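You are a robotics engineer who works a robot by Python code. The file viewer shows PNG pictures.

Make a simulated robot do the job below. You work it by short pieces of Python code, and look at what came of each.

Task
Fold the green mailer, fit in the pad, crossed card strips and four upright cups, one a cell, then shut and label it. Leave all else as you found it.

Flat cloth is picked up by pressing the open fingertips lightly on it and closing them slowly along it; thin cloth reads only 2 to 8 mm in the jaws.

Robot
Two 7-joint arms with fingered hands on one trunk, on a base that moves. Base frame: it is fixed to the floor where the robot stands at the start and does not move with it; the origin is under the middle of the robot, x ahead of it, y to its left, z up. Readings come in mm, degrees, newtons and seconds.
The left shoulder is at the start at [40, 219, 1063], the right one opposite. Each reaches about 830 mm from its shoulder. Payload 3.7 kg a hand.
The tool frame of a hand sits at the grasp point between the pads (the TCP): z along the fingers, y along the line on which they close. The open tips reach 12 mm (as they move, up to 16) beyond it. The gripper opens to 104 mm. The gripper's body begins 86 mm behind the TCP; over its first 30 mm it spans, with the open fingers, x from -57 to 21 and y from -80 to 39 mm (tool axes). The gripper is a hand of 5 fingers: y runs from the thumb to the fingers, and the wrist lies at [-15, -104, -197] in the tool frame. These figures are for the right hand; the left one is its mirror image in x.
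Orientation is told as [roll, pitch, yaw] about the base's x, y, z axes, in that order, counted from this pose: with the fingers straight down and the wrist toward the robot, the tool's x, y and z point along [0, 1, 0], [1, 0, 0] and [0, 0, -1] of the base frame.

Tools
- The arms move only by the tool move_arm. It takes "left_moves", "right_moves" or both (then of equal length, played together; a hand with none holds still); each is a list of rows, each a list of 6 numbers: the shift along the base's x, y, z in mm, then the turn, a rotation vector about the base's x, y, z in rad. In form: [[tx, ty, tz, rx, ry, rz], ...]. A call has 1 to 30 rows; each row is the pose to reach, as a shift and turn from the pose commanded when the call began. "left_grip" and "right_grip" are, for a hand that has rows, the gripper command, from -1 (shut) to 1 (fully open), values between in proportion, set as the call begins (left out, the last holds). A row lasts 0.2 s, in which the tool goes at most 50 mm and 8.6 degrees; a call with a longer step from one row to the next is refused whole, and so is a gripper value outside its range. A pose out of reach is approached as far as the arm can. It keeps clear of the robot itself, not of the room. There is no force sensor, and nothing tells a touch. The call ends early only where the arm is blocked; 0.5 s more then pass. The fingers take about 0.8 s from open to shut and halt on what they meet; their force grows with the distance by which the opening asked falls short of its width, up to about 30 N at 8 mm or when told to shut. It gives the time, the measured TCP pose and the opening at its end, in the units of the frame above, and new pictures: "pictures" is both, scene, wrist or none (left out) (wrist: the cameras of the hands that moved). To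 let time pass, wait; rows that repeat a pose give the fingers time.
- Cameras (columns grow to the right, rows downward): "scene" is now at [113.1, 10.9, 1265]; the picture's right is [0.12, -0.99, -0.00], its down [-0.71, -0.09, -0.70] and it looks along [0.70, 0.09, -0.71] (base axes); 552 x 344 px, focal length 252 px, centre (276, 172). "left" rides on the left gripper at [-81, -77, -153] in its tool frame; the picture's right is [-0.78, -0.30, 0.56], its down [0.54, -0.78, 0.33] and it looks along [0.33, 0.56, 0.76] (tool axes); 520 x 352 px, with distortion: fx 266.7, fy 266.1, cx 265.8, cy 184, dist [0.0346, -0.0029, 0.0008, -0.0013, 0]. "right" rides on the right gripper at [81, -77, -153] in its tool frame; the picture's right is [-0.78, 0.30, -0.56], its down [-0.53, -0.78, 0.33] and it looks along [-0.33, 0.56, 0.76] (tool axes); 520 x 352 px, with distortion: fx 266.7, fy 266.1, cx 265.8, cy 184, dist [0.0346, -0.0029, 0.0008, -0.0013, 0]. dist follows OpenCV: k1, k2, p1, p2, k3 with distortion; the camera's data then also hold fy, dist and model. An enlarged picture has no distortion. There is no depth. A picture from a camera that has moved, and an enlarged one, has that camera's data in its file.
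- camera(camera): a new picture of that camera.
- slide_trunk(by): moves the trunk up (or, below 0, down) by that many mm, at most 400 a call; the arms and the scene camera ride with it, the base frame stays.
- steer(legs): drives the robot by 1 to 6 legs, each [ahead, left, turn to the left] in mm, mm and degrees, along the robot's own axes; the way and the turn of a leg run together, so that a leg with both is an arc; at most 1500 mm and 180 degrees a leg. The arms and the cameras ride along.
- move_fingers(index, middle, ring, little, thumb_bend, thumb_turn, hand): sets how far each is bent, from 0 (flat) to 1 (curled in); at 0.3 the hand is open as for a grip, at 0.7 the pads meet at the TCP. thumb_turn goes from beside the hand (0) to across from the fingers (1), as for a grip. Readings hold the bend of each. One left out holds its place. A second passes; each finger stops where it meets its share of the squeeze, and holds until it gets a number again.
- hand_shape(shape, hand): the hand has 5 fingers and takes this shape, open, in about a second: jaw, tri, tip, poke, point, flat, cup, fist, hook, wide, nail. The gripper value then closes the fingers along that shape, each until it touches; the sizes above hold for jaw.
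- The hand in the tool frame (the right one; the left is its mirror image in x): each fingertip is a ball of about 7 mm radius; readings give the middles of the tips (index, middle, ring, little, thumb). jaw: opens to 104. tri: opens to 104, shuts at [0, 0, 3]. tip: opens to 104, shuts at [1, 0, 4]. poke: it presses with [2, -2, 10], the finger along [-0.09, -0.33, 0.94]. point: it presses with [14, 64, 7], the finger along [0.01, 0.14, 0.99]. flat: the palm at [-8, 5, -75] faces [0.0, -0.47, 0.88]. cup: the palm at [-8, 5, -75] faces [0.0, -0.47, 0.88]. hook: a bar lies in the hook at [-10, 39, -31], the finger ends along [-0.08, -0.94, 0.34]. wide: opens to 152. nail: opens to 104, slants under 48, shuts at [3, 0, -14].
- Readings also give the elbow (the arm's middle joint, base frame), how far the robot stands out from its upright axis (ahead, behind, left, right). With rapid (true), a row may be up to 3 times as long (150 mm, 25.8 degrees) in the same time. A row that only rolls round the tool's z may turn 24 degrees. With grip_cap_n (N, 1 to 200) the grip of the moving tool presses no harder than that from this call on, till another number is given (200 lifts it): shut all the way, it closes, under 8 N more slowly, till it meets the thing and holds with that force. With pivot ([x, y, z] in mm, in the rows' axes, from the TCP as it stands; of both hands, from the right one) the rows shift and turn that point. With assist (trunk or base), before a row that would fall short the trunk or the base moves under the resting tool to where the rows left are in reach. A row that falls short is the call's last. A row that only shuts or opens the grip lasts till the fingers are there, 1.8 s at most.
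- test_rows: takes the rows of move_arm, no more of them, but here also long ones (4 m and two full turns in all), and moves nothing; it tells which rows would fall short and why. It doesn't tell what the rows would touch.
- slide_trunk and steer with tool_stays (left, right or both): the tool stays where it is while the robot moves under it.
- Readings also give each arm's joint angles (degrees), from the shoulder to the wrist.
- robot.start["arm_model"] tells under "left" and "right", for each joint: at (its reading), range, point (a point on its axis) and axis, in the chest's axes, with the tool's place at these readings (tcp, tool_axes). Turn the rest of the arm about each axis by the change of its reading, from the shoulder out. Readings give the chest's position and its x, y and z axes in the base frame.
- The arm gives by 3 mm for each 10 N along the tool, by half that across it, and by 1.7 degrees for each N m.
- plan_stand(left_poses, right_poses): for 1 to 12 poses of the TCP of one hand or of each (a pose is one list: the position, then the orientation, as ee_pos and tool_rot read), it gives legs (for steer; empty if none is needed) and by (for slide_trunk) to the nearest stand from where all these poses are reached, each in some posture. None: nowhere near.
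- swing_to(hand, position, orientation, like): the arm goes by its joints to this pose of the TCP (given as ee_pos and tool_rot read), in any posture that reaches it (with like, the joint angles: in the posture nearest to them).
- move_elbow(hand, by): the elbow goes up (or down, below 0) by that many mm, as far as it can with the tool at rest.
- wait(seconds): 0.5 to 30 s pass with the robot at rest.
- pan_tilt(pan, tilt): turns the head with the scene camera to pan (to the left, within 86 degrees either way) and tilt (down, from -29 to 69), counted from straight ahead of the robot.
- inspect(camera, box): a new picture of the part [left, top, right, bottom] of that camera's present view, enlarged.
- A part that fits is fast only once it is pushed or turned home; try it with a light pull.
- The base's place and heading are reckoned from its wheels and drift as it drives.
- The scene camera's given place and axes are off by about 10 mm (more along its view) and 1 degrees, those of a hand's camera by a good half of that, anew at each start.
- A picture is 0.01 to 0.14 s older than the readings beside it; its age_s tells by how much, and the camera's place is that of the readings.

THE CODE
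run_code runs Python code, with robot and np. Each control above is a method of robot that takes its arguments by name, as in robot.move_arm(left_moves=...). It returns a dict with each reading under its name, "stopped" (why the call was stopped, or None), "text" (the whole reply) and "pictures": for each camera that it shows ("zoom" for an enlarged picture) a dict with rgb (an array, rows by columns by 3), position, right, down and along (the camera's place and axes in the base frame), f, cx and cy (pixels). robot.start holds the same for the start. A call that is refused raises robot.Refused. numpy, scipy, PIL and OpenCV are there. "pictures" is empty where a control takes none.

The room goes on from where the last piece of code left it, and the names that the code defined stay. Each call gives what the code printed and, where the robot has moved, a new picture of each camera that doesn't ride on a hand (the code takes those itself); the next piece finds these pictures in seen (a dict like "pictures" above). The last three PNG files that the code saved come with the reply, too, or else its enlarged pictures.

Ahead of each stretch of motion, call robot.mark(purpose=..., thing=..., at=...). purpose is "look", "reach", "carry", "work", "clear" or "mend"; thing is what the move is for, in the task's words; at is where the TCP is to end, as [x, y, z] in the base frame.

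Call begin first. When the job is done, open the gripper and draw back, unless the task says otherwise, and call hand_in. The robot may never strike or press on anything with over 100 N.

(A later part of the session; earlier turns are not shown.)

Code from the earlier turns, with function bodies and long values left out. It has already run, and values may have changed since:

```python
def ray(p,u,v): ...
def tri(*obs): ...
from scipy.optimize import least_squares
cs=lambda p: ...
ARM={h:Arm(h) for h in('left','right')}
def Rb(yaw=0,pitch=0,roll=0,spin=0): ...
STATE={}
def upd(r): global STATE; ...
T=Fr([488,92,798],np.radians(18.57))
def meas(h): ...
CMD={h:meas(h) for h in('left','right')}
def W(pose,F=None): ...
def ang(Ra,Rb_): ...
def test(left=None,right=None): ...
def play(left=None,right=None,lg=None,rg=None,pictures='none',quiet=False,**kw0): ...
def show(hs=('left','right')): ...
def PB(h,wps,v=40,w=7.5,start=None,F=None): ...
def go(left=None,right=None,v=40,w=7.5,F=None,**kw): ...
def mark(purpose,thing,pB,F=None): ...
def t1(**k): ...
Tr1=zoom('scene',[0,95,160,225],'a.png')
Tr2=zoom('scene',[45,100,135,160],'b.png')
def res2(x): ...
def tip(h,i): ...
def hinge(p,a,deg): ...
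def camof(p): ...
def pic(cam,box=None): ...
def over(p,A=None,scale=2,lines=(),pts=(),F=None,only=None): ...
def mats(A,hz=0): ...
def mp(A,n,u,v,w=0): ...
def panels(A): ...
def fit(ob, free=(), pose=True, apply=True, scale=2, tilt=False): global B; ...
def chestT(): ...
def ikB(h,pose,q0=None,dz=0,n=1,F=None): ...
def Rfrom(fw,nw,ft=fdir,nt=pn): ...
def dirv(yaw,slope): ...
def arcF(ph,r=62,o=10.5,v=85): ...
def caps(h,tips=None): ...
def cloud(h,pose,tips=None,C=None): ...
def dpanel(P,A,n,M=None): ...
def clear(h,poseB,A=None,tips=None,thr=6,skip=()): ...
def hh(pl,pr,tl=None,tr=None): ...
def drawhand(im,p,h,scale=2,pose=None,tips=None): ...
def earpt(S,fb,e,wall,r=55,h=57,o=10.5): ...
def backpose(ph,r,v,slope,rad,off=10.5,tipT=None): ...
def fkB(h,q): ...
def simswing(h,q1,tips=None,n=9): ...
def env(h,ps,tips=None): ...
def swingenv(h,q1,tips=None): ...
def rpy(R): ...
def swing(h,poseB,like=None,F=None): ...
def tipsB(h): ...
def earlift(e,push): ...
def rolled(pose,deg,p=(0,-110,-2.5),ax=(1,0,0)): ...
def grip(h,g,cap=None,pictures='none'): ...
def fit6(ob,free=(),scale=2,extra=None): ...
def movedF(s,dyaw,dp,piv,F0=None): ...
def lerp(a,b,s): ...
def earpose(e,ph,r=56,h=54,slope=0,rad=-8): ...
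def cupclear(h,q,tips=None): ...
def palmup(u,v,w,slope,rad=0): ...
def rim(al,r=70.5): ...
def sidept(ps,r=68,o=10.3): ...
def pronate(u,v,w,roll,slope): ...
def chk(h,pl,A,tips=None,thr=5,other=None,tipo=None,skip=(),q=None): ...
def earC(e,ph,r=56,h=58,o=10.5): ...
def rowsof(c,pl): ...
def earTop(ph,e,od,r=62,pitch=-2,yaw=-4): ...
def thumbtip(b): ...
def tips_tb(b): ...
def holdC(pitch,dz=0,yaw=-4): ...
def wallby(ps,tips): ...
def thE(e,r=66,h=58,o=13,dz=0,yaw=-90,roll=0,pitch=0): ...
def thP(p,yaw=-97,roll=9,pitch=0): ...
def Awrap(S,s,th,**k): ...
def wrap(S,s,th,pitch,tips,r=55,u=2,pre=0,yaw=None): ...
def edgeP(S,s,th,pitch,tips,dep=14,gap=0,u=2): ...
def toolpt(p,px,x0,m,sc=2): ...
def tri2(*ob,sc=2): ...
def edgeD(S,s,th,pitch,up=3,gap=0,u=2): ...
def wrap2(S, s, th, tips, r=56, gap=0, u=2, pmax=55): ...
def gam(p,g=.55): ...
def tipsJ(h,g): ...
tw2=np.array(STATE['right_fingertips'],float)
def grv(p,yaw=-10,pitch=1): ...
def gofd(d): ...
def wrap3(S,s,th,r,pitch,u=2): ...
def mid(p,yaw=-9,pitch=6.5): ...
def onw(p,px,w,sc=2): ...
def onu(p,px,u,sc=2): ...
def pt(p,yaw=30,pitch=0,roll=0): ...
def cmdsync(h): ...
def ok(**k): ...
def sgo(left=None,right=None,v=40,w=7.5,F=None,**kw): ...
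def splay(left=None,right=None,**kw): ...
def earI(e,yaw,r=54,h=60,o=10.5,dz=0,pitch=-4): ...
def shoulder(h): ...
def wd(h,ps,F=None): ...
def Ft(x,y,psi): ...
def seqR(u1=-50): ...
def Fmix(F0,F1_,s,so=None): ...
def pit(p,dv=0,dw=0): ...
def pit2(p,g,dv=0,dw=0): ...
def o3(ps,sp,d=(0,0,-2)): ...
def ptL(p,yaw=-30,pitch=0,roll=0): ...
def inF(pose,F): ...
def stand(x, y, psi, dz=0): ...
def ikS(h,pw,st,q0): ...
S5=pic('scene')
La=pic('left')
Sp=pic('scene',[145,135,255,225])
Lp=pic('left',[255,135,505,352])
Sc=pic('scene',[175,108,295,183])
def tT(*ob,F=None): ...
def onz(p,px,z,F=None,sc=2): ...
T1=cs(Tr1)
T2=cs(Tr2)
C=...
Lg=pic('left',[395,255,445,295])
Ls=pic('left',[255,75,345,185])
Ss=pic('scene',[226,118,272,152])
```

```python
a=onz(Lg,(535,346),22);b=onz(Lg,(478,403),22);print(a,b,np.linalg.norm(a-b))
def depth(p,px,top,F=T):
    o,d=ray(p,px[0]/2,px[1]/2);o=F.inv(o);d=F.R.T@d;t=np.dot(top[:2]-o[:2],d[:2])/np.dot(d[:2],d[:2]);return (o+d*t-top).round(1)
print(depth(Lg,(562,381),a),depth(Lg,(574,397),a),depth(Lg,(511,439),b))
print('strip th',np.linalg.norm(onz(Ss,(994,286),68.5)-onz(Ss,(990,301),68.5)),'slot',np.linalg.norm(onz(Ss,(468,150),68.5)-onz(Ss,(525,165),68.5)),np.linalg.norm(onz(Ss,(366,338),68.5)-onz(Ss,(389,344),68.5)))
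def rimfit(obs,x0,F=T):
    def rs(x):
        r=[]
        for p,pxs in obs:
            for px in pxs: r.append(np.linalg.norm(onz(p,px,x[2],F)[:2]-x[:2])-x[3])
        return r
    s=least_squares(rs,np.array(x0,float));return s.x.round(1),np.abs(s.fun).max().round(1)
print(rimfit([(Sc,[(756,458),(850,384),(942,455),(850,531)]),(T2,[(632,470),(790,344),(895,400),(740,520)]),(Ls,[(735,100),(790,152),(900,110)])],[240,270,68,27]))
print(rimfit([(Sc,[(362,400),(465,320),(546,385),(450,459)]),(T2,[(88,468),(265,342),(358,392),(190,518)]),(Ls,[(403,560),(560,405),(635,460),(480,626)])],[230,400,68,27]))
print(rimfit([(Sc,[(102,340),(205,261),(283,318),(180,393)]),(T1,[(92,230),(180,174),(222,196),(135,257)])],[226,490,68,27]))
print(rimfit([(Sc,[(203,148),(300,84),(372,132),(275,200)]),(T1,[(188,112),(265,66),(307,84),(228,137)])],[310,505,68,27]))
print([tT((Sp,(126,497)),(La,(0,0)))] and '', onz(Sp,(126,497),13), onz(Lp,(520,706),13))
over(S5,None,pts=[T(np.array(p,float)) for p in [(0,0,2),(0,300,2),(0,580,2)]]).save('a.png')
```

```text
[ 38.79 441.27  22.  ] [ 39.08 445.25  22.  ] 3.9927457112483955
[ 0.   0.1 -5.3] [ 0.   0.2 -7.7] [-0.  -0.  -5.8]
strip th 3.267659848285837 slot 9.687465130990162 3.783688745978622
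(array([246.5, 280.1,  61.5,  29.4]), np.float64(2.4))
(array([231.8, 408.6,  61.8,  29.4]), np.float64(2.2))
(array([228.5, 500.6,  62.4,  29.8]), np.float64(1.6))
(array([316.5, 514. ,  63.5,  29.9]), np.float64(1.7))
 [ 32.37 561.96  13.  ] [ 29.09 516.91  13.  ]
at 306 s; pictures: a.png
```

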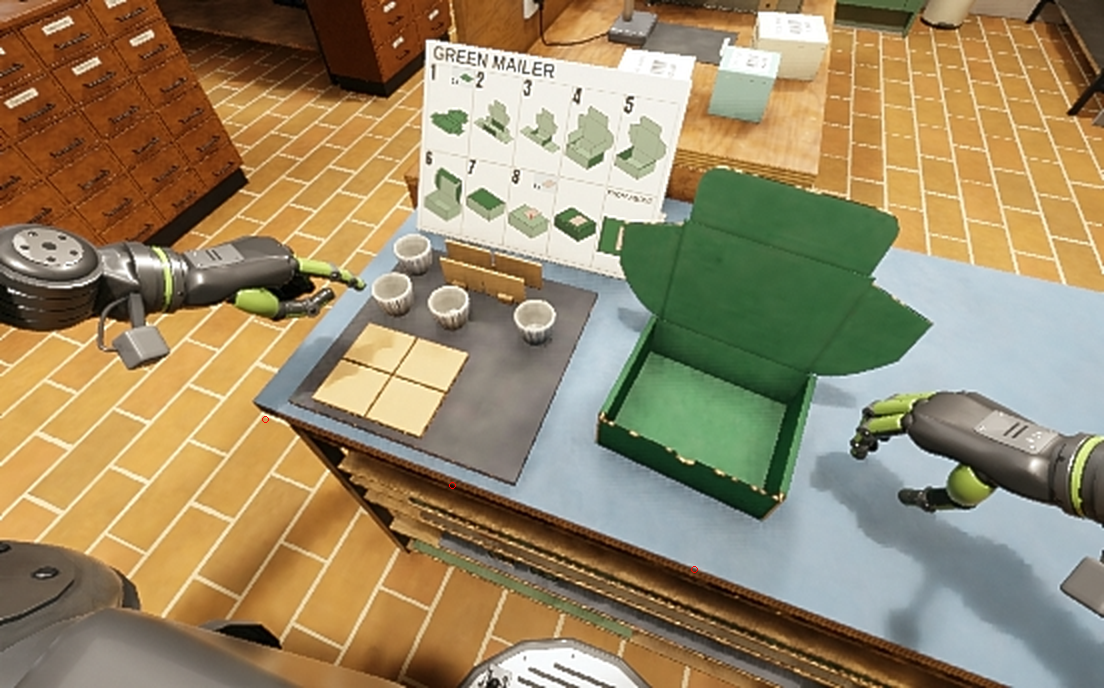

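```python
tp=onz(Sp,(126,497),14);print(depth(Sp,(133,511),tp))
tp=onz(Lg,(850,500),14);print(tp)
CUPS={'1':(246.5,280.1),'A':(231.8,408.6),'B':(228.5,500.6),'C':(316.5,514)}
def cupsT(h,pw,tips=None,skip=()):
    P,Rr,N=cloud(h,inF(pw,T),tips);o={}
    for k,c in CUPS.items():
        if k in skip: continue
        rad=np.interp(P[:,2],[14,30,64],[20,25.5,29.5]);d=np.hypot(np.maximum(np.linalg.norm(P[:,:2]-c,axis=1)-rad,0),np.maximum(P[:,2]-65,0))-Rr;o[k]='%s %.0f'%(N[d.argmin()],d.min())
    return o
twL=np.array(tw2)*[-1,1,1]
PAD=np.array([109.4,441.9]);Rp0=Rb(-1.4,0)
hov=([106,439,42],Rp0)
pl=PB('left',[([92,452,105],Rb(-8,5),30),hov+(22,)],F=T)
for p in pl: print(inF(p,T)[0].round(),cupsT('left',p,twL))
print(cupsT('left',W(([109,439,12],Rp0),T),twL))
print(test(left=pl)[:600])
```

```text
[-1.   0.5 -8.4]
[ 26.97 437.6   14.  ]
[ 81. 474. 148.] {'1': 't0 187', 'A': 't0 119', 'B': 't2 115', 'C': 't2 165'}
[ 86. 462. 129.] {'1': 't0 166', 'A': 't0 93', 'B': 't2 91', 'C': 't2 146'}
[ 91. 454. 110.] {'1': 't0 150', 'A': 't0 69', 'B': 't2 70', 'C': 't2 130'}
[ 95. 448.  92.] {'1': 't0 139', 'A': 't0 49', 'B': 't2 50', 'C': 't2 117'}
[ 99. 444.  75.] {'1': 't0 131', 'A': 't0 30', 'B': 't2 32', 'C': 't2 108'}
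[103. 441.  58.] {'1': 't0 126', 'A': 't0 16', 'B': 't2 20', 'C': 't2 102'}
[106. 439.  42.] {'1': 't0 125', 'A': 't0 12', 'B': 't3 15', 'C': 't2 99'}
{'1': 't0 128', 'A': 't0 13', 'B': 't3 9', 'C': 't3 97'}
every row is in reach
left fingertips at the last pose, as now bent (base frame): [[513.0, 547.0, 840.0], [440.0, 550.0, 897.0], [433.0, 563.0, 903.0], [429.0, 574.0, 907.0], [484.0, 534.0, 867.0]]
at 306 s; pictures: scene
```

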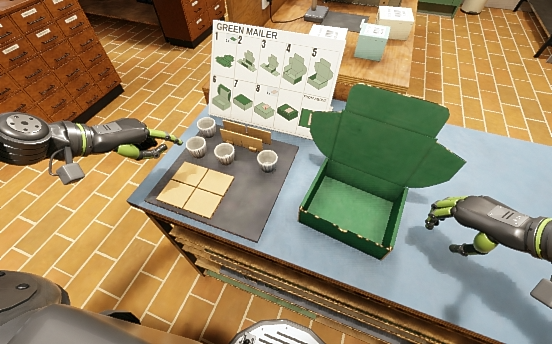

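```python
mark('reach','pad',[109,439,12],T)
r=upd(robot.hand_shape(shape='wide',hand='left'))
splay(left=pl);print(STATE['left_fingertips'],STATE['left_opening'])
def showT(h='left',F=None):
    F=F or T;p,R=inF(meas(h),F);c=inF(CMD[h],F)[0];print(h,'tcp',p.round(1),'err',(p-c).round(1),'open',STATE[h+'_opening'],'tips',(p+np.array(STATE[h+'_fingertips'])@R.T).round(1).tolist())
showT()
Sp2=pic('scene',[145,125,255,225]);L2=pic('left')
over(Sp2,None).save('a.png');over(gam(L2,.8),None).save('b.png')
```

```text
left tcpB [-136.3  396.9   36.8] err [ 0.5  2.6 -0.8] ang 0.3 open 151.7 bend [0.14, 0.16, 0.12, 0.0, 0.0, 1.0] q [-55 131  -6 116 162  28 -34]
[[-6.3, 81.9, -14.3], [11.0, 83.0, -13.3], [26.6, 83.8, -17.2], [46.2, 77.5, -37.6], [-0.3, -83.6, -15.7]] 151.7
left tcp [106.9 441.5  41.2] err [ 0.9  2.5 -0.8] open 151.7 tips [[188.5, 433.0, 55.5], [190.1, 450.2, 54.5], [191.3, 465.8, 58.3], [185.6, 485.6, 78.6], [23.3, 443.5, 56.9]]
at 309 s; pictures: scene, a.png, b.png
```

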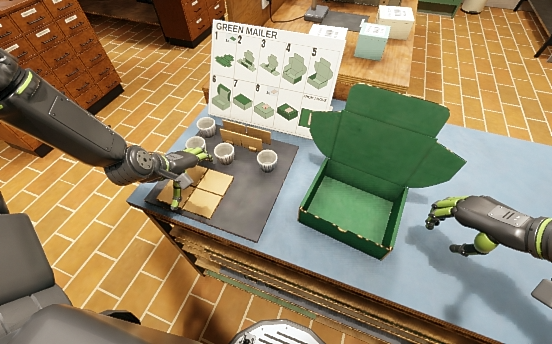

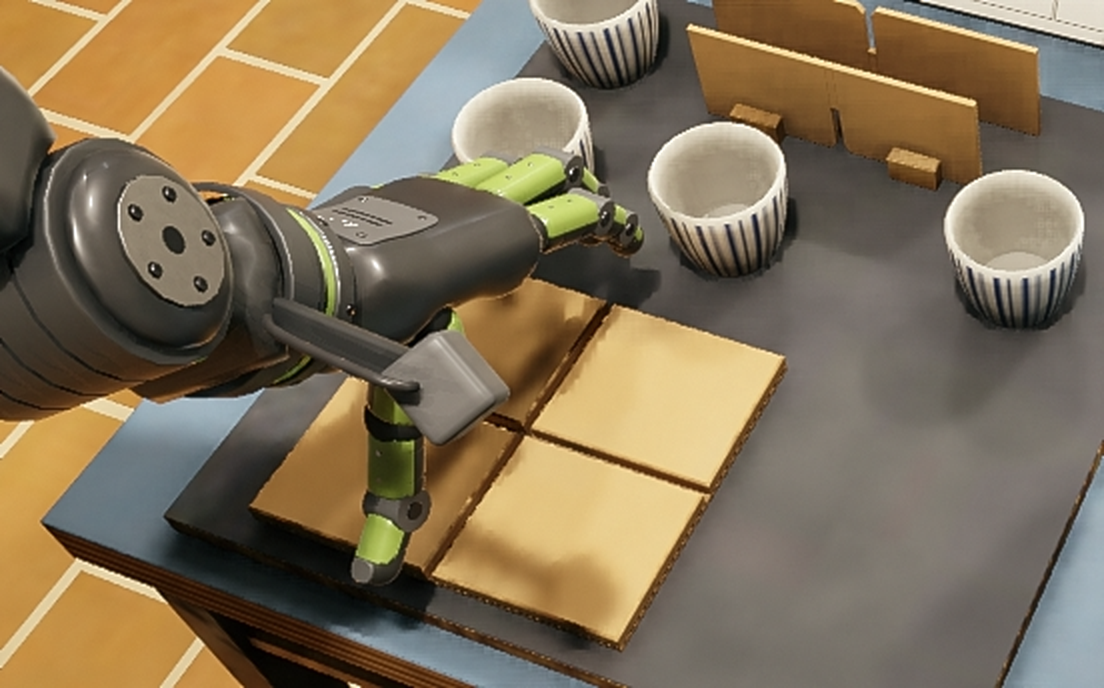

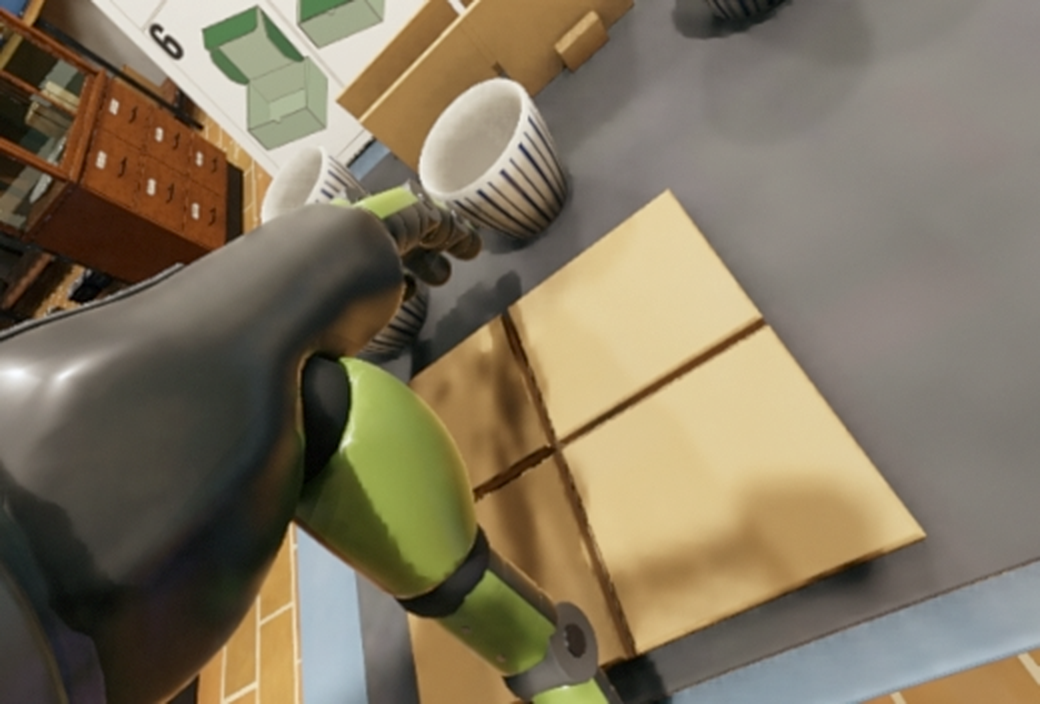

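```python
L3=pic('left',[230,80,480,352]);over(gam(L3,.8),None).save('a.png')
print(tT((L2,(668,190)),(Lp,(480,66))),tT((L2,(925,537)),(Lp,(863,229))),tT((L2,(668,190)),(Sp2,(784,356))),tT((L2,(925,537)),(Sp2,(621,639))))
for z in(17,20,23):
    a=onz(L2,(668,190),z);b=onz(L2,(925,537),z);print(z,a.round(1),b.round(1),np.linalg.norm(a-b).round(1))
pl=PB('left',[([109,439,12],Rp0,10),([95,435,40],Rp0),([85,400,110],Rp0),([130,150,125],Rb(-5,6))],F=T)
pl+=PB('left',[([-15,0,110],Rb(0,10)),([0,0,15],Rb(0,12))],start=pl[-1])
print(len(pl));print(test(left=pl)[:900]);print(STATE['left_elbow'],T.inv(np.array(STATE['left_elbow'])))
```

```text
(array([174.9, 358.2,  23.1]), [0.9, 0.9]) (array([ 35.8, 361.7,  25.1]), [0.0, 0.0]) (array([177.9, 358.6,  20.4]), [1.4, 1.4]) (array([ 37.6, 360.6,  24. ]), [2.0, 2.0])
17 [179.4 357.9  17. ] [ 36.4 361.3  17. ] 143.0
20 [176.6 358.1  20. ] [ 36.2 361.4  20. ] 140.4
23 [173.8 358.3  23. ] [ 36.  361.6  23. ] 137.9
21
left hand would fall short: row 8, 9, 10, 11, 12, 13, 14, 15, 16, 17, 18, 19, 20, 21 (row 8: joint 2, 5 at its end (1 is at the shoulder); short by 20.0 mm and 0.0 degrees; another posture of the arm reaches the last pose; with assist the robot looks for a place from which the rows are in reach)
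left fingertips at the last pose, as now bent (base frame): [[728.0, 184.0, 848.0], [727.0, 201.0, 847.0], [724.0, 217.0, 851.0], [711.0, 234.0, 871.0], [567.0, 162.0, 814.0]]
[248.7, 566.9, 1311.0] [-75.6  526.38 513.  ]
at 309 s; pictures: scene, a.png
```

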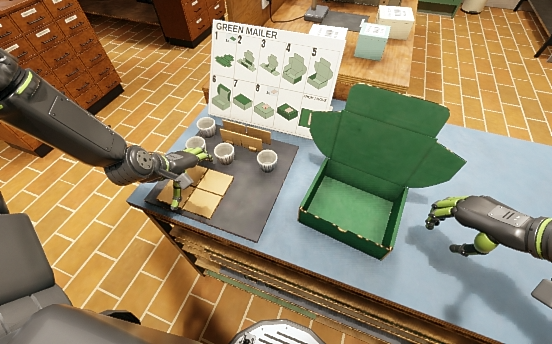

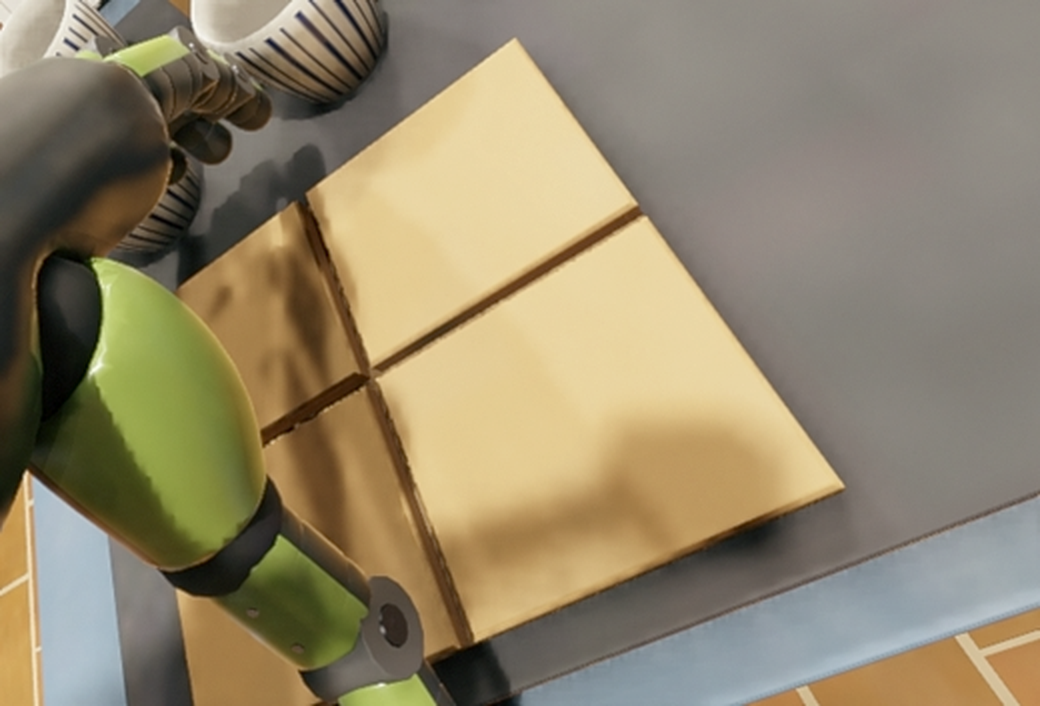

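```python
def trial(mid):
    pl=PB('left',[([107,439,12],Rp0,15),([97,437,40],Rb(-2,2))]+mid,F=T)
    pl+=PB('left',[([-20,20,125],Rb(0,12)),([0,0,15],Rb(0,12))],start=pl[-1])
    if len(pl)>30: pl=pl[::-1][::2][::-1]
    s=test(left=pl);return len(pl),s[:170].replace('\n',' ')
for x,y,z,yaw,p in [(85,430,130,-12,15),(85,430,130,-25,15),(110,430,130,-25,10),(130,420,130,-25,5),(130,380,120,-30,5),(100,400,120,-35,10),(100,400,120,-20,25),(140,400,130,-15,15),(140,420,130,-10,25)]:
    print((x,y,z,yaw,p),trial([([x,y,z],Rb(yaw,p)),([140,230,130],Rb((yaw-9)/2,12))]))
```

```text
(85, 430, 130, -12, 15) (23, 'left hand would fall short: row 13, 14, 15, 16, 17, 18, 19, 20, 21, 22, 23 (row 13: joint 2, 5 at its end (1 is at the shoulder); short by 30.0 mm and 1.0 degrees; anothe')
(85, 430, 130, -25, 15) (24, 'left hand would fall short: row 15, 16, 17, 18, 19, 20, 21, 22, 23, 24 (row 15: joint 2, 5 at its end (1 is at the shoulder); short by 41.0 mm and 3.0 degrees; another po')
(110, 430, 130, -25, 10) (23, 'left hand would fall short: row 14, 15, 16, 17, 18, 19, 20, 21, 22, 23 (row 14: joint 2, 5 at its end (1 is at the shoulder); short by 47.0 mm and 3.0 degrees; another po')
(130, 420, 130, -25, 5) (23, 'left hand would fall short: row 14, 15, 16, 17, 18, 19, 20, 21, 22, 23 (row 14: joint 2, 5 at its end (1 is at the shoulder); short by 48.0 mm and 4.0 degrees; another po')
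(130, 380, 120, -30, 5) (22, 'left hand would fall short: row 13, 14, 15, 16, 17, 18, 19, 20, 21, 22 (row 13: joint 2, 5 at its end (1 is at the shoulder); short by 32.0 mm and 4.0 degrees; another po')
(100, 400, 120, -35, 10) (24, 'left hand would fall short: row 15, 16, 17, 18, 19, 20, 21, 22, 23, 24 (row 15: joint 2, 5 at its end (1 is at the shoulder); short by 22.0 mm and 3.0 degrees; another po')
(100, 400, 120, -20, 25) (23, 'left hand would fall short: row 14, 15, 16, 17, 18, 19, 20, 21, 22, 23 (row 14: joint 2, 5 at its end (1 is at the shoulder); short by 40.0 mm and 5.0 degrees; another po')
(140, 400, 130, -15, 15) (20, 'left hand would fall short: row 10, 11, 12, 13, 14, 15, 16, 17, 18, 19, 20 (row 10: joint 2, 5 at its end (1 is at the shoulder); short by 20.0 mm and 1.0 degrees; anothe')
(140, 420, 130, -10, 25) (23, 'left hand would fall short: row 13, 14, 15, 16, 17, 18, 19, 20, 21, 22, 23 (row 13: joint 2, 5 at its end (1 is at the shoulder); short by 21.0 mm and 2.0 degrees; anothe')
at 309 s; pictures: scene
```

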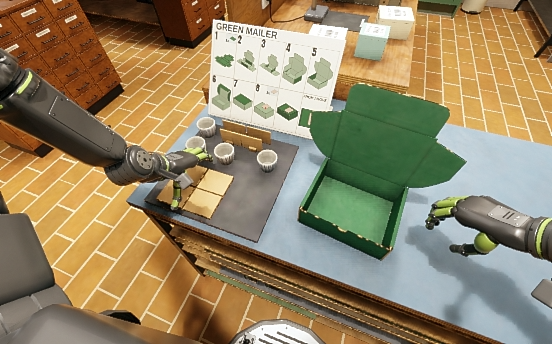

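```python
a=ARM['left']; print([m for m in dir(a) if not m.startswith('_')])
def fkW(h,q):
    c,A=chestT();o=ARM[h].fk(np.array(q,float));return c+A@o[0],A@o[1]
qc=np.array(STATE['left_joint angles']);print(inF(fkW('left',qc),T)[0])
def ikT(h,ps,q0,F=None): return ikB(h,ps,np.array(q0,float),F=F or T)
def swingsim(h,q0,q1,F=None):
    for s in np.linspace(0,1,9):
        p,R=inF(fkW(h,q0+(q1-q0)*s),F or T);print(round(s,2),p.round(),'z',R[:,2].round(2),'y',R[:,1].round(2))
q0,e=ikT('left',([85,430,140],Rb(-20,12)),qc);print(q0.round(),e)
for tgt,ql in [(([60,200,160],Rb(-9,12)),[40,60,-60,120,20,-60,50]),(([80,330,160],Rb(-9,12)),[30,80,-50,120,40,-40,40])]:
    q1,e=ikT('left',tgt,ql);print(q1.round(),e);swingsim('left',q0,q1)
```

```text
['A', 'P', 'Rt', 'at', 'fk', 'h', 'ik', 'rng', 'tcp']
[105.52 439.97  42.83]
[-12. 116. -32. 126. 133.  12. -37.] 0.04367543733489643
[  16.   24.  -30.  142.    9. -102.   33.] 32.18439342586582
0.0 [ 85. 430. 140.] z [ 0.2  -0.07 -0.98] y [ 0.92 -0.33  0.21]
0.12 [ 44. 355. 117.] z [ 0.05 -0.25 -0.97] y [ 0.86 -0.49  0.17]
0.25 [  7. 299. 101.] z [-0.08 -0.31 -0.95] y [ 0.77 -0.63  0.14]
0.38 [-16. 261.  87.] z [-0.15 -0.28 -0.95] y [ 0.68 -0.73  0.1 ]
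0.5 [-17. 235.  76.] z [-0.16 -0.19 -0.97] y [ 0.63 -0.77  0.05]
0.62 [  2. 216.  74.] z [-0.1  -0.1  -0.99] y [ 0.66 -0.75  0.01]
0.75 [ 32. 203.  87.] z [-0.02 -0.03 -1.  ] y [ 0.76 -0.65  0.01]
0.88 [ 64. 196. 114.] z [ 0.06  0.01 -1.  ] y [ 0.89 -0.45  0.05]
1.0 [ 85. 193. 151.] z [ 0.12 -0.01 -0.99] y [ 0.98 -0.16  0.12]
[ 14.  85. -34. 142.  29. -52.  64.] 7.105329956485347
0.0 [ 85. 430. 140.] z [ 0.2  -0.07 -0.98] y [ 0.92 -0.33  0.21]
0.12 [ 63. 387. 137.] z [ 0.11 -0.19 -0.98] y [ 0.9  -0.4   0.18]
0.25 [ 40. 356. 134.] z [ 0.02 -0.25 -0.97] y [ 0.88 -0.46  0.13]
0.38 [ 22. 337. 129.] z [-0.06 -0.25 -0.97] y [ 0.86 -0.5   0.08]
0.5 [ 13. 327. 124.] z [-0.11 -0.22 -0.97] y [ 0.86 -0.51  0.02]
0.62 [ 15. 324. 121.] z [-0.1  -0.16 -0.98] y [ 0.88 -0.48 -0.01]
0.75 [ 29. 326. 123.] z [-0.05 -0.11 -0.99] y [ 0.91 -0.41 -0.  ]
0.88 [ 54. 329. 134.] z [ 0.05 -0.07 -1.  ] y [ 0.95 -0.3   0.06]
1.0 [ 85. 332. 158.] z [ 0.19 -0.05 -0.98] y [ 0.97 -0.16  0.2 ]
at 309 s; pictures: none, as the robot has not moved
```

```python
sgo(left=[([107.3,437.5,24],Rp0,10),([107.5,437.5,12.5],Rp0,5)],F=T);showT()
Sp2=pic('scene',[160,140,240,220]);L3=pic('left',[190,100,400,352])
over(Sp2,None).save('a.png');over(gam(L3,.7),None).save('b.png')
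```

```text
left tcpB [-133.6  394.3    6.5] err [ 1.5  1.2 -1.6] ang 0.3 open 151.7 bend [0.14, 0.16, 0.12, 0.0, 0.0, 1.0] q [-63 131  -1 113 161  30 -33]
left tcp [109.1 438.5  10.9] err [ 1.6  1.  -1.6] open 151.7 tips [[190.8, 429.8, 25.2], [192.4, 447.1, 24.2], [193.7, 462.7, 28.0], [187.9, 482.5, 48.3], [25.5, 440.7, 26.6]]
at 311 s; pictures: scene, a.png, b.png
```

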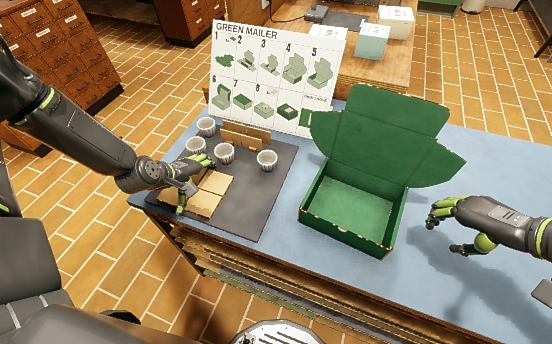

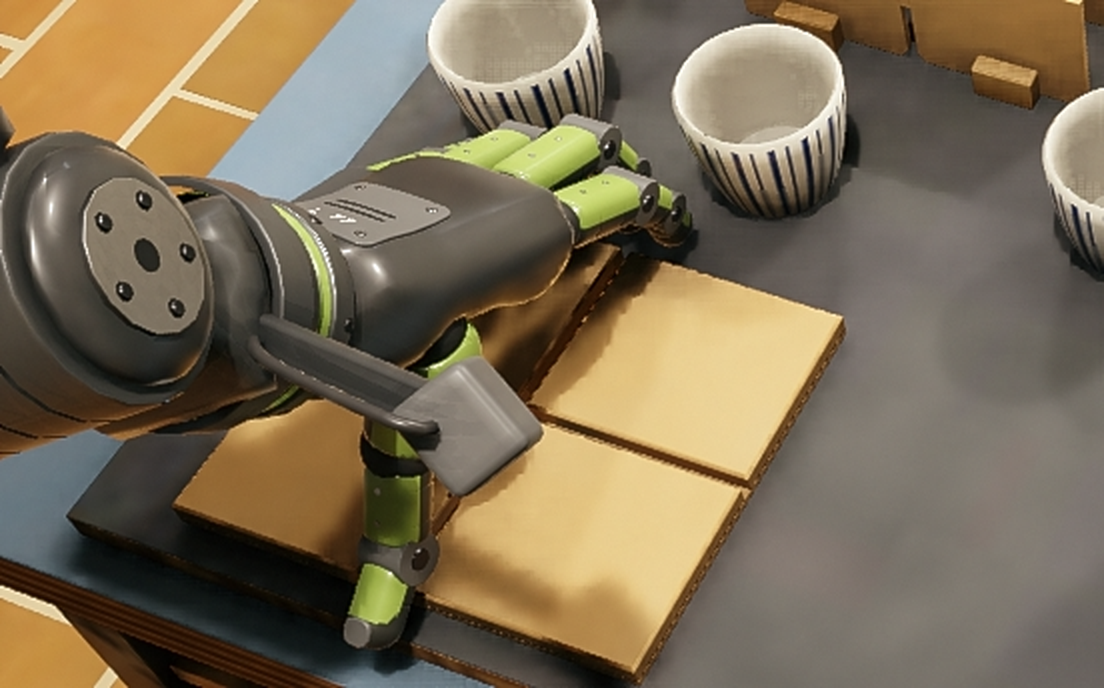

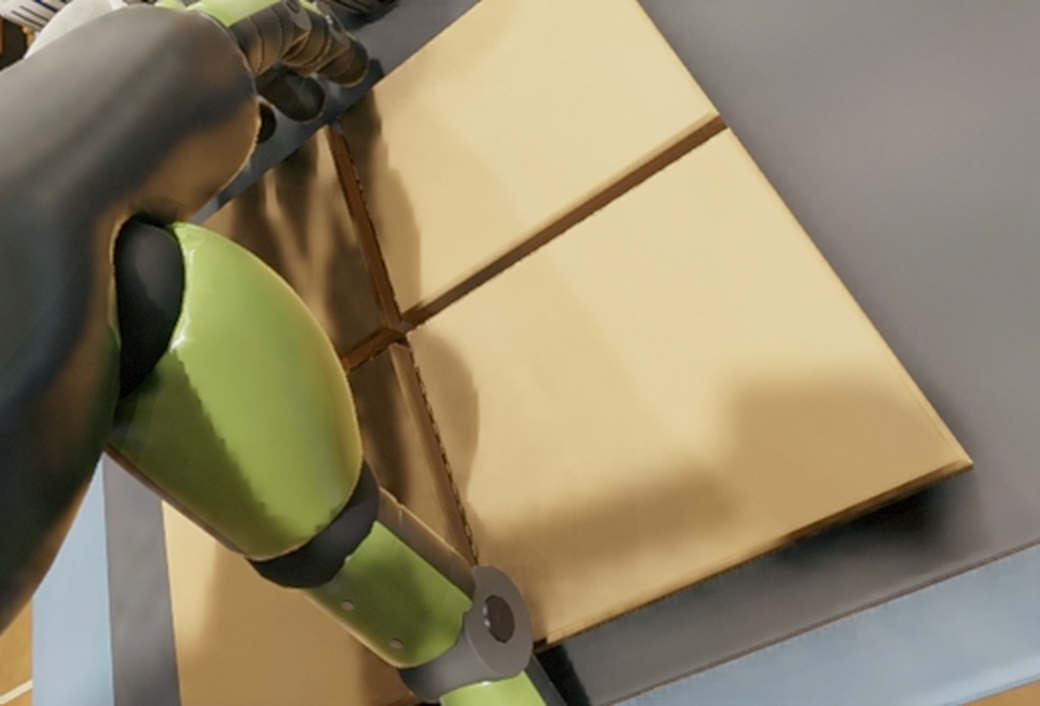

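```python
c=inF(CMD['left'],T)
sgo(left=[(c[0]+[0,0,-.3],c[1],.1)],F=T,lg=-1,grip_cap_n=9);showT()
Sp2=pic('scene',[160,140,240,220]);L3=pic('left',[190,100,400,352])
over(Sp2,None).save('a.png');over(gam(L3,.7),None).save('b.png')
```

```text
left tcpB [-131.7  394.    10.4] err [3.3 0.9 2.6] ang 1.1 open 142.4 bend [0.18, 0.21, 0.19, 0.26, 0.0, 1.0] q [-63 130  -1 113 160  31 -33]
left tcp [110.9 437.9  14.8] err [3.4 0.4 2.6] open 142.4 tips [[188.8, 429.9, 25.7], [186.1, 447.5, 21.0], [188.1, 462.8, 25.9], [171.1, 478.9, 37.0], [29.0, 439.7, 26.2]]
at 312 s; pictures: scene, a.png, b.png
```

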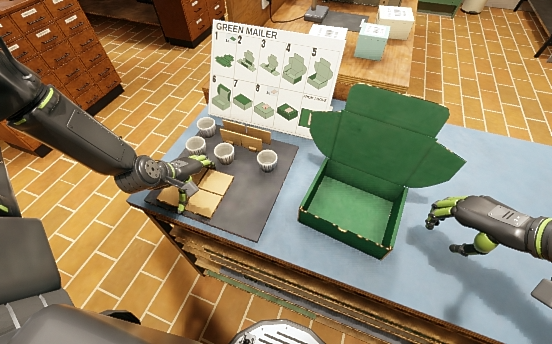

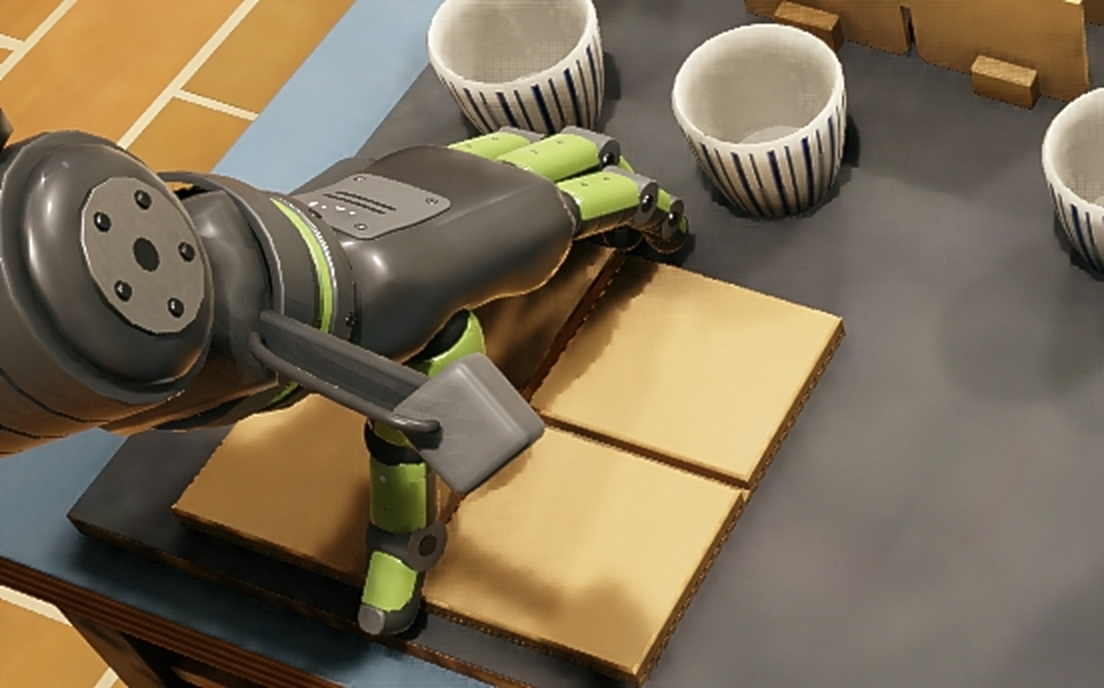

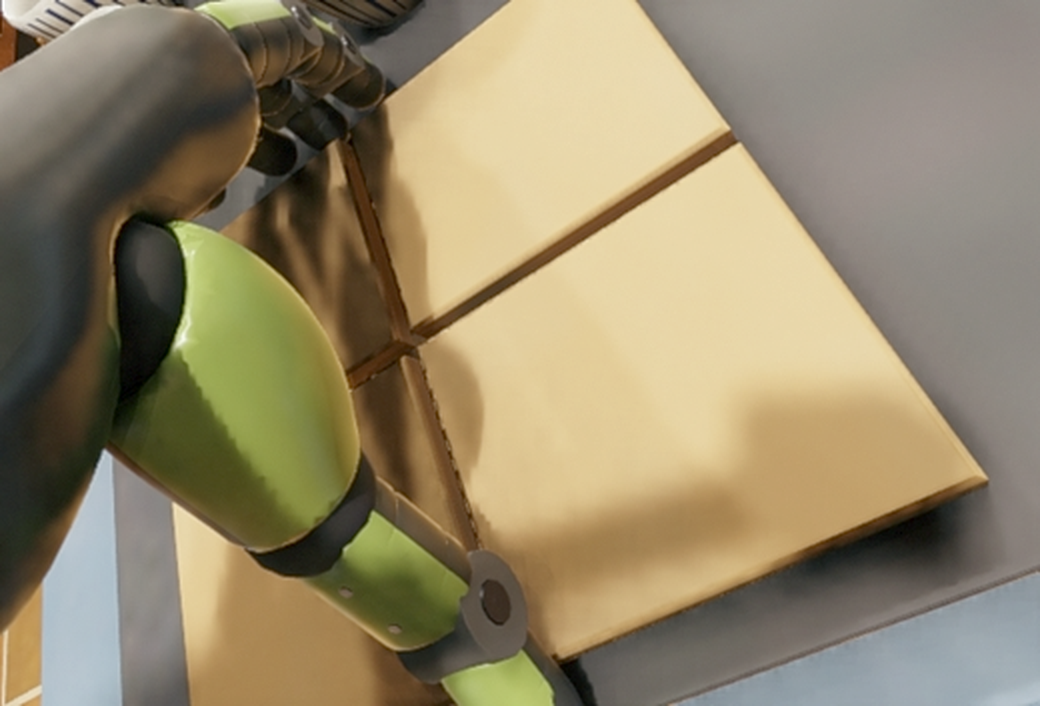

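```python
sgo(left=[([108.5,437.5,15.5],Rp0,1.2)],F=T,lg=-1,grip_cap_n=11);showT()
Sp2=pic('scene',[160,140,240,220]);L3=pic('left',[190,100,400,352]);L4=pic('left',[190,110,280,190])
over(Sp2,None).save('a.png');over(gam(L3,.7),None).save('b.png');over(gam(L4,.5),None).save('c.png')
```

```text
left tcpB [-132.3  392.9   11.2] err [ 1.7 -0.4  0.1] ang 0.2 open 140.8 bend [0.2, 0.21, 0.2, 0.19, 0.0, 1.0] q [-62 131  -2 113 161  30 -33]
left tcp [110.2 436.9  15.6] err [ 1.7 -0.6  0.1] open 140.8 tips [[184.8, 428.9, 24.6], [185.4, 446.6, 20.6], [185.8, 462.9, 26.4], [176.1, 478.5, 40.8], [32.2, 439.2, 24.9]]
at 313 s; pictures: scene, a.png, b.png, c.png
```

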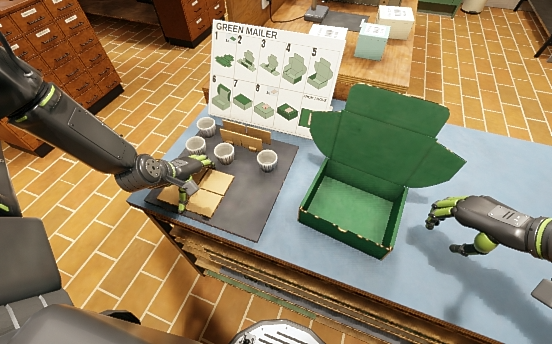

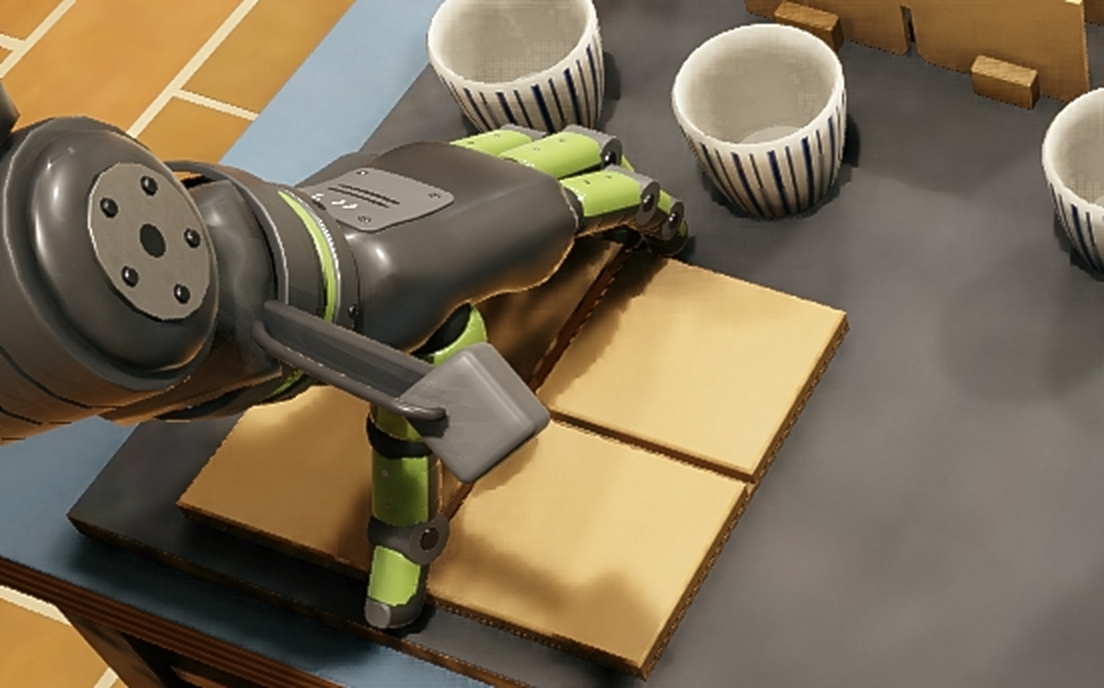

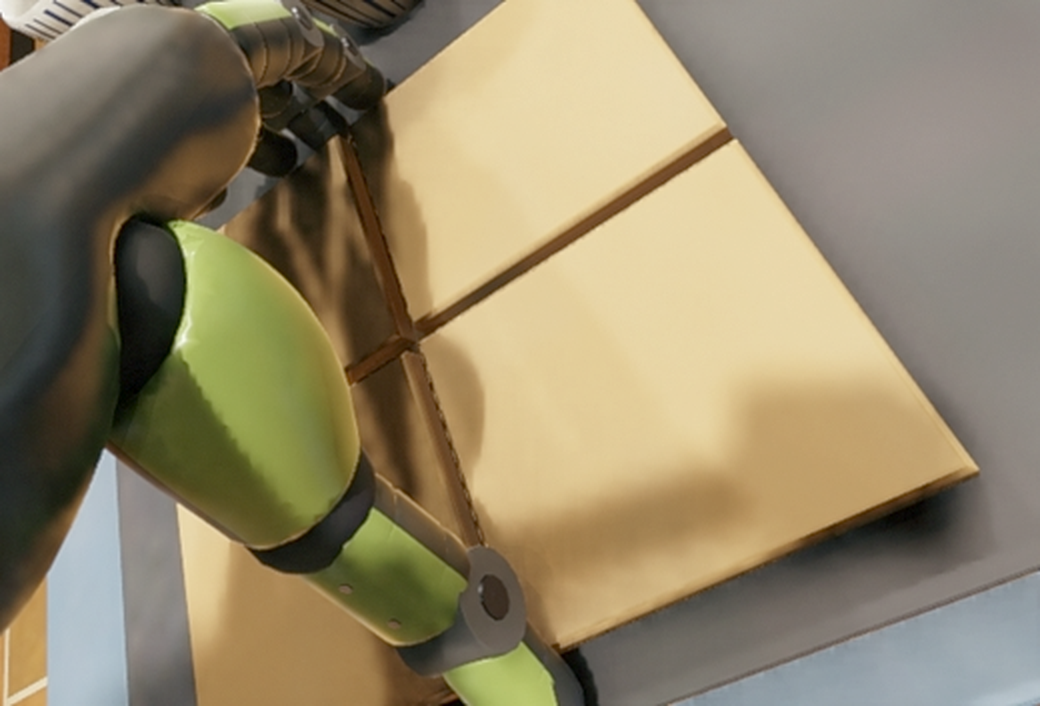

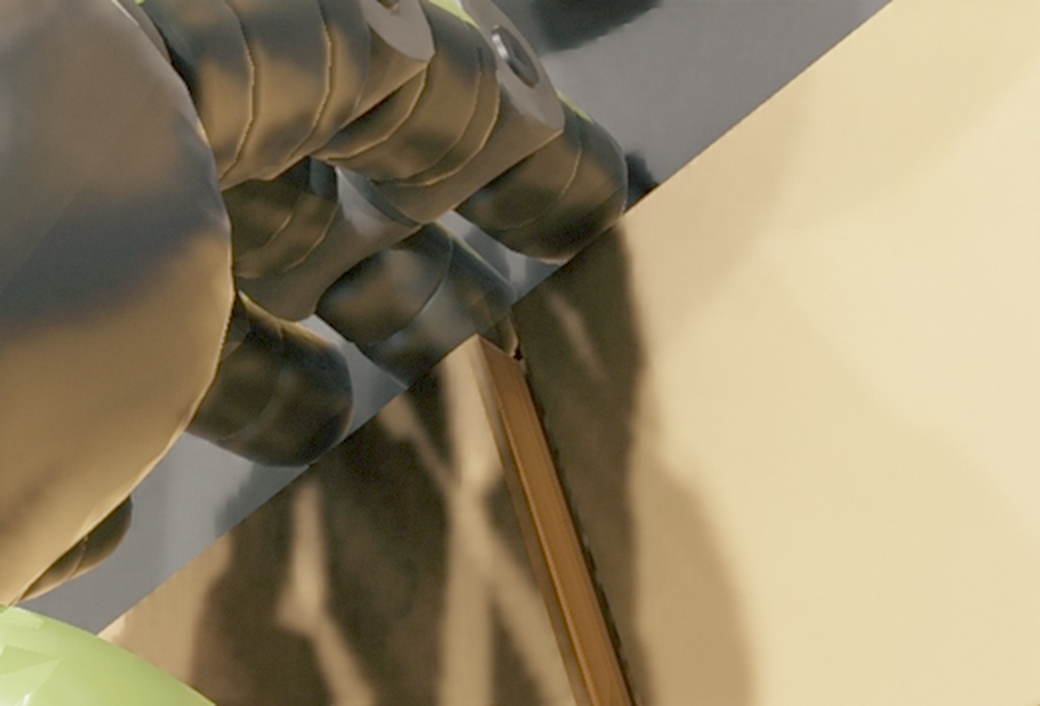

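```python
mark('carry','pad',[0,0,8])
sgo(left=[([107,437.5,21],Rp0,4),([103,437,33],Rp0,7)],F=T);showT()
Sp2=pic('scene',[160,140,240,220]);L3=pic('left',[190,100,400,352]);L4=pic('left',[190,110,280,190])
over(Sp2,None).save('a.png');over(gam(L3,.7),None).save('b.png');over(gam(L4,.5),None).save('c.png')
```

```text
left tcpB [-139.9  392.6   29.6] err [-0.5  0.6  1. ] ang 0.2 open 125.6 bend [0.23, 0.27, 0.23, 0.33, 0.0, 1.0] q [-57 132  -5 117 162  30 -34]
left tcp [102.6 437.7  34. ] err [-0.4  0.7  1. ] open 125.6 tips [[174.6, 430.1, 40.2], [167.6, 447.3, 33.9], [173.9, 463.4, 40.2], [158.9, 479.5, 51.8], [32.8, 439.8, 38.5]]
at 315 s; pictures: scene, a.png, b.png, c.png
```

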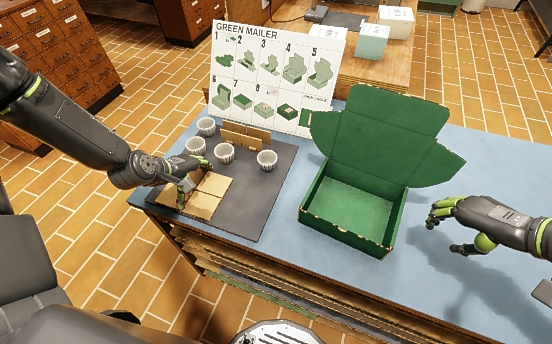

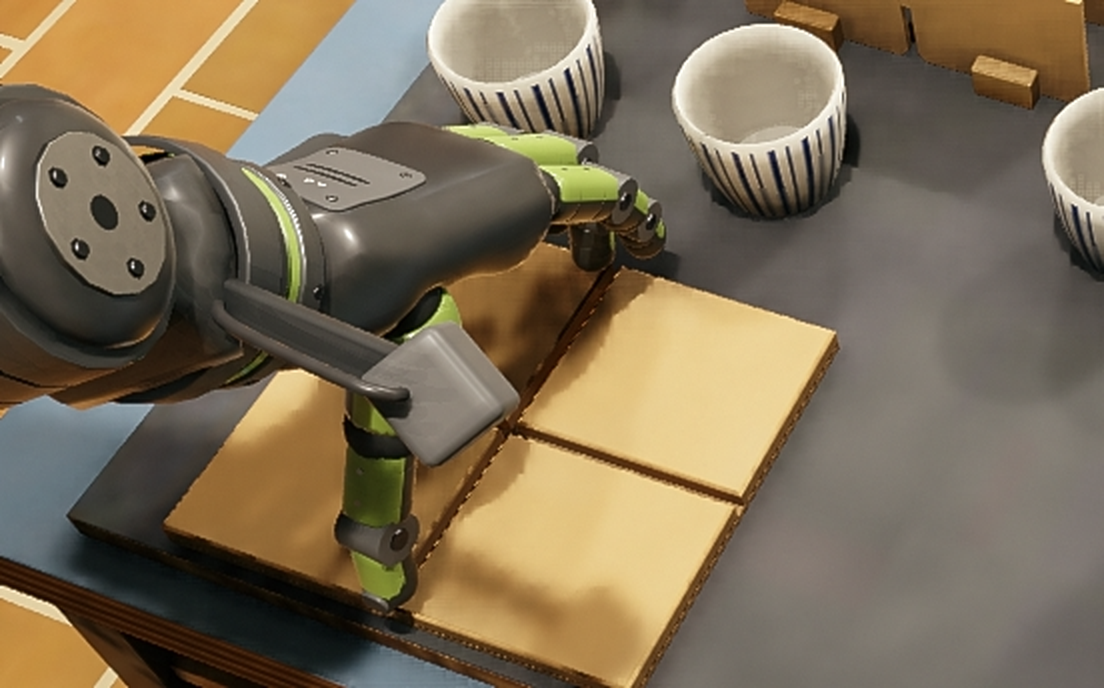

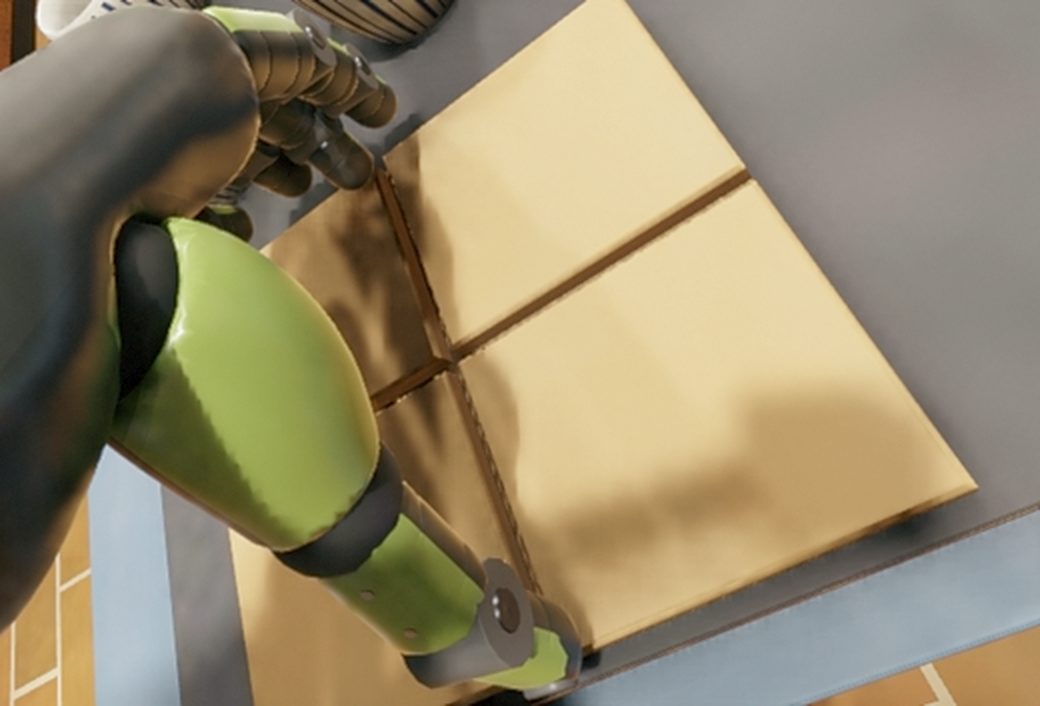

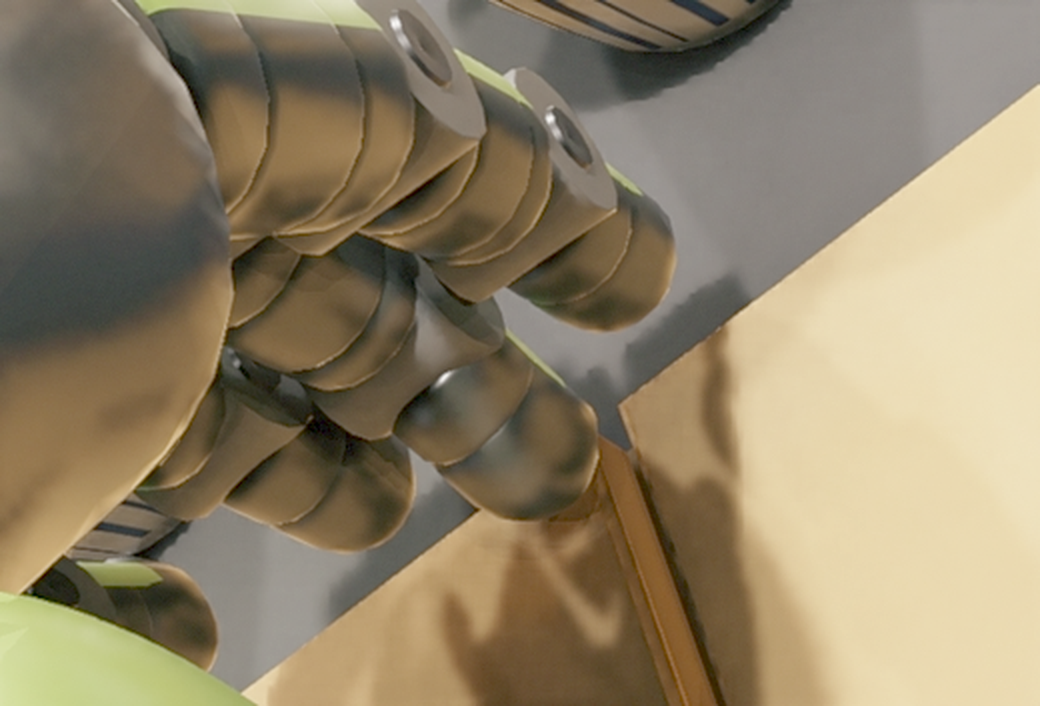

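```python
for z in (20,21.5):
    print([onz(L3,px,z).round(1) for px in [(977,488),(596,649),(452,362),(383,160),(750,174)]])
print([onz(L3,px,13).round(1) for px in [(1039,504),(600,683)]])
print([onz(Sp2,px,21.5).round(1) for px in [(165,522),(835,332),(513,432)]],onz(Sp2,(68,516),13.5).round(1))
```

```text
[array([ 29.9, 360.4,  20. ]), array([ 31. , 434.4,  20. ]), array([101. , 441.9,  20. ]), array([170.9, 439.7,  20. ]), array([100.4, 359.1,  20. ])]
[array([ 29.8, 360.4,  21.5]), array([ 30.9, 433.8,  21.5]), array([100.2, 441.2,  21.5]), array([169.4, 439. ,  21.5]), array([ 99.6, 359.2,  21.5])]
[array([ 24.7, 353.9,  13. ]), array([ 25.8, 439.5,  13. ])]
[array([ 37.2, 525.6,  21.5]), array([171.8, 358.5,  21.5]), array([102.2, 439.6,  21.5])] [ 32.  562.2  13.5]
at 315 s; pictures: none, as the robot has not moved
```

```python
mark('mend','pad (grip anew)',[91,437.5,12],T)
Rp1=Rb(-1,2.5)
sgo(left=[([101,437,33],Rp1,1.2)],F=T,lg=1,w=1.2)
sgo(left=[([101,437,16],Rp1,9),([99,437,7],Rp1,6),([85.5,437,6.5],Rp1,5),([90,437,12.3],Rp1,5)],F=T);showT()
Sp2=pic('scene',[160,140,240,220]);L3=pic('left',[190,100,400,352])
over(Sp2,None).save('a.png');over(gam(L3,.7),None).save('b.png')
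```

```text
left tcpB [-141.6  393.3   29.5] err [-0.2  1.6  0.9] ang 0.1 open 151.2 bend [0.14, 0.16, 0.13, 0.0, 0.0, 1.0] q [-57 129  -5 118 160  34 -34]
left tcpB [-152.5  388.9    7.5] err [-0.2 -1.1 -0.4] ang 0.1 open 152.1 bend [0.14, 0.16, 0.12, 0.0, 0.0, 1.0] q [-63 128  -3 117 158  36 -34]
left tcp [ 89.6 436.   11.9] err [-0.4 -1.  -0.4] open 152.1 tips [[170.9, 428.4, 29.4], [172.9, 444.8, 29.3], [172.5, 461.9, 33.1], [167.3, 480.2, 53.9], [4.8, 437.1, 23.6]]
at 318 s; pictures: scene, a.png, b.png
```

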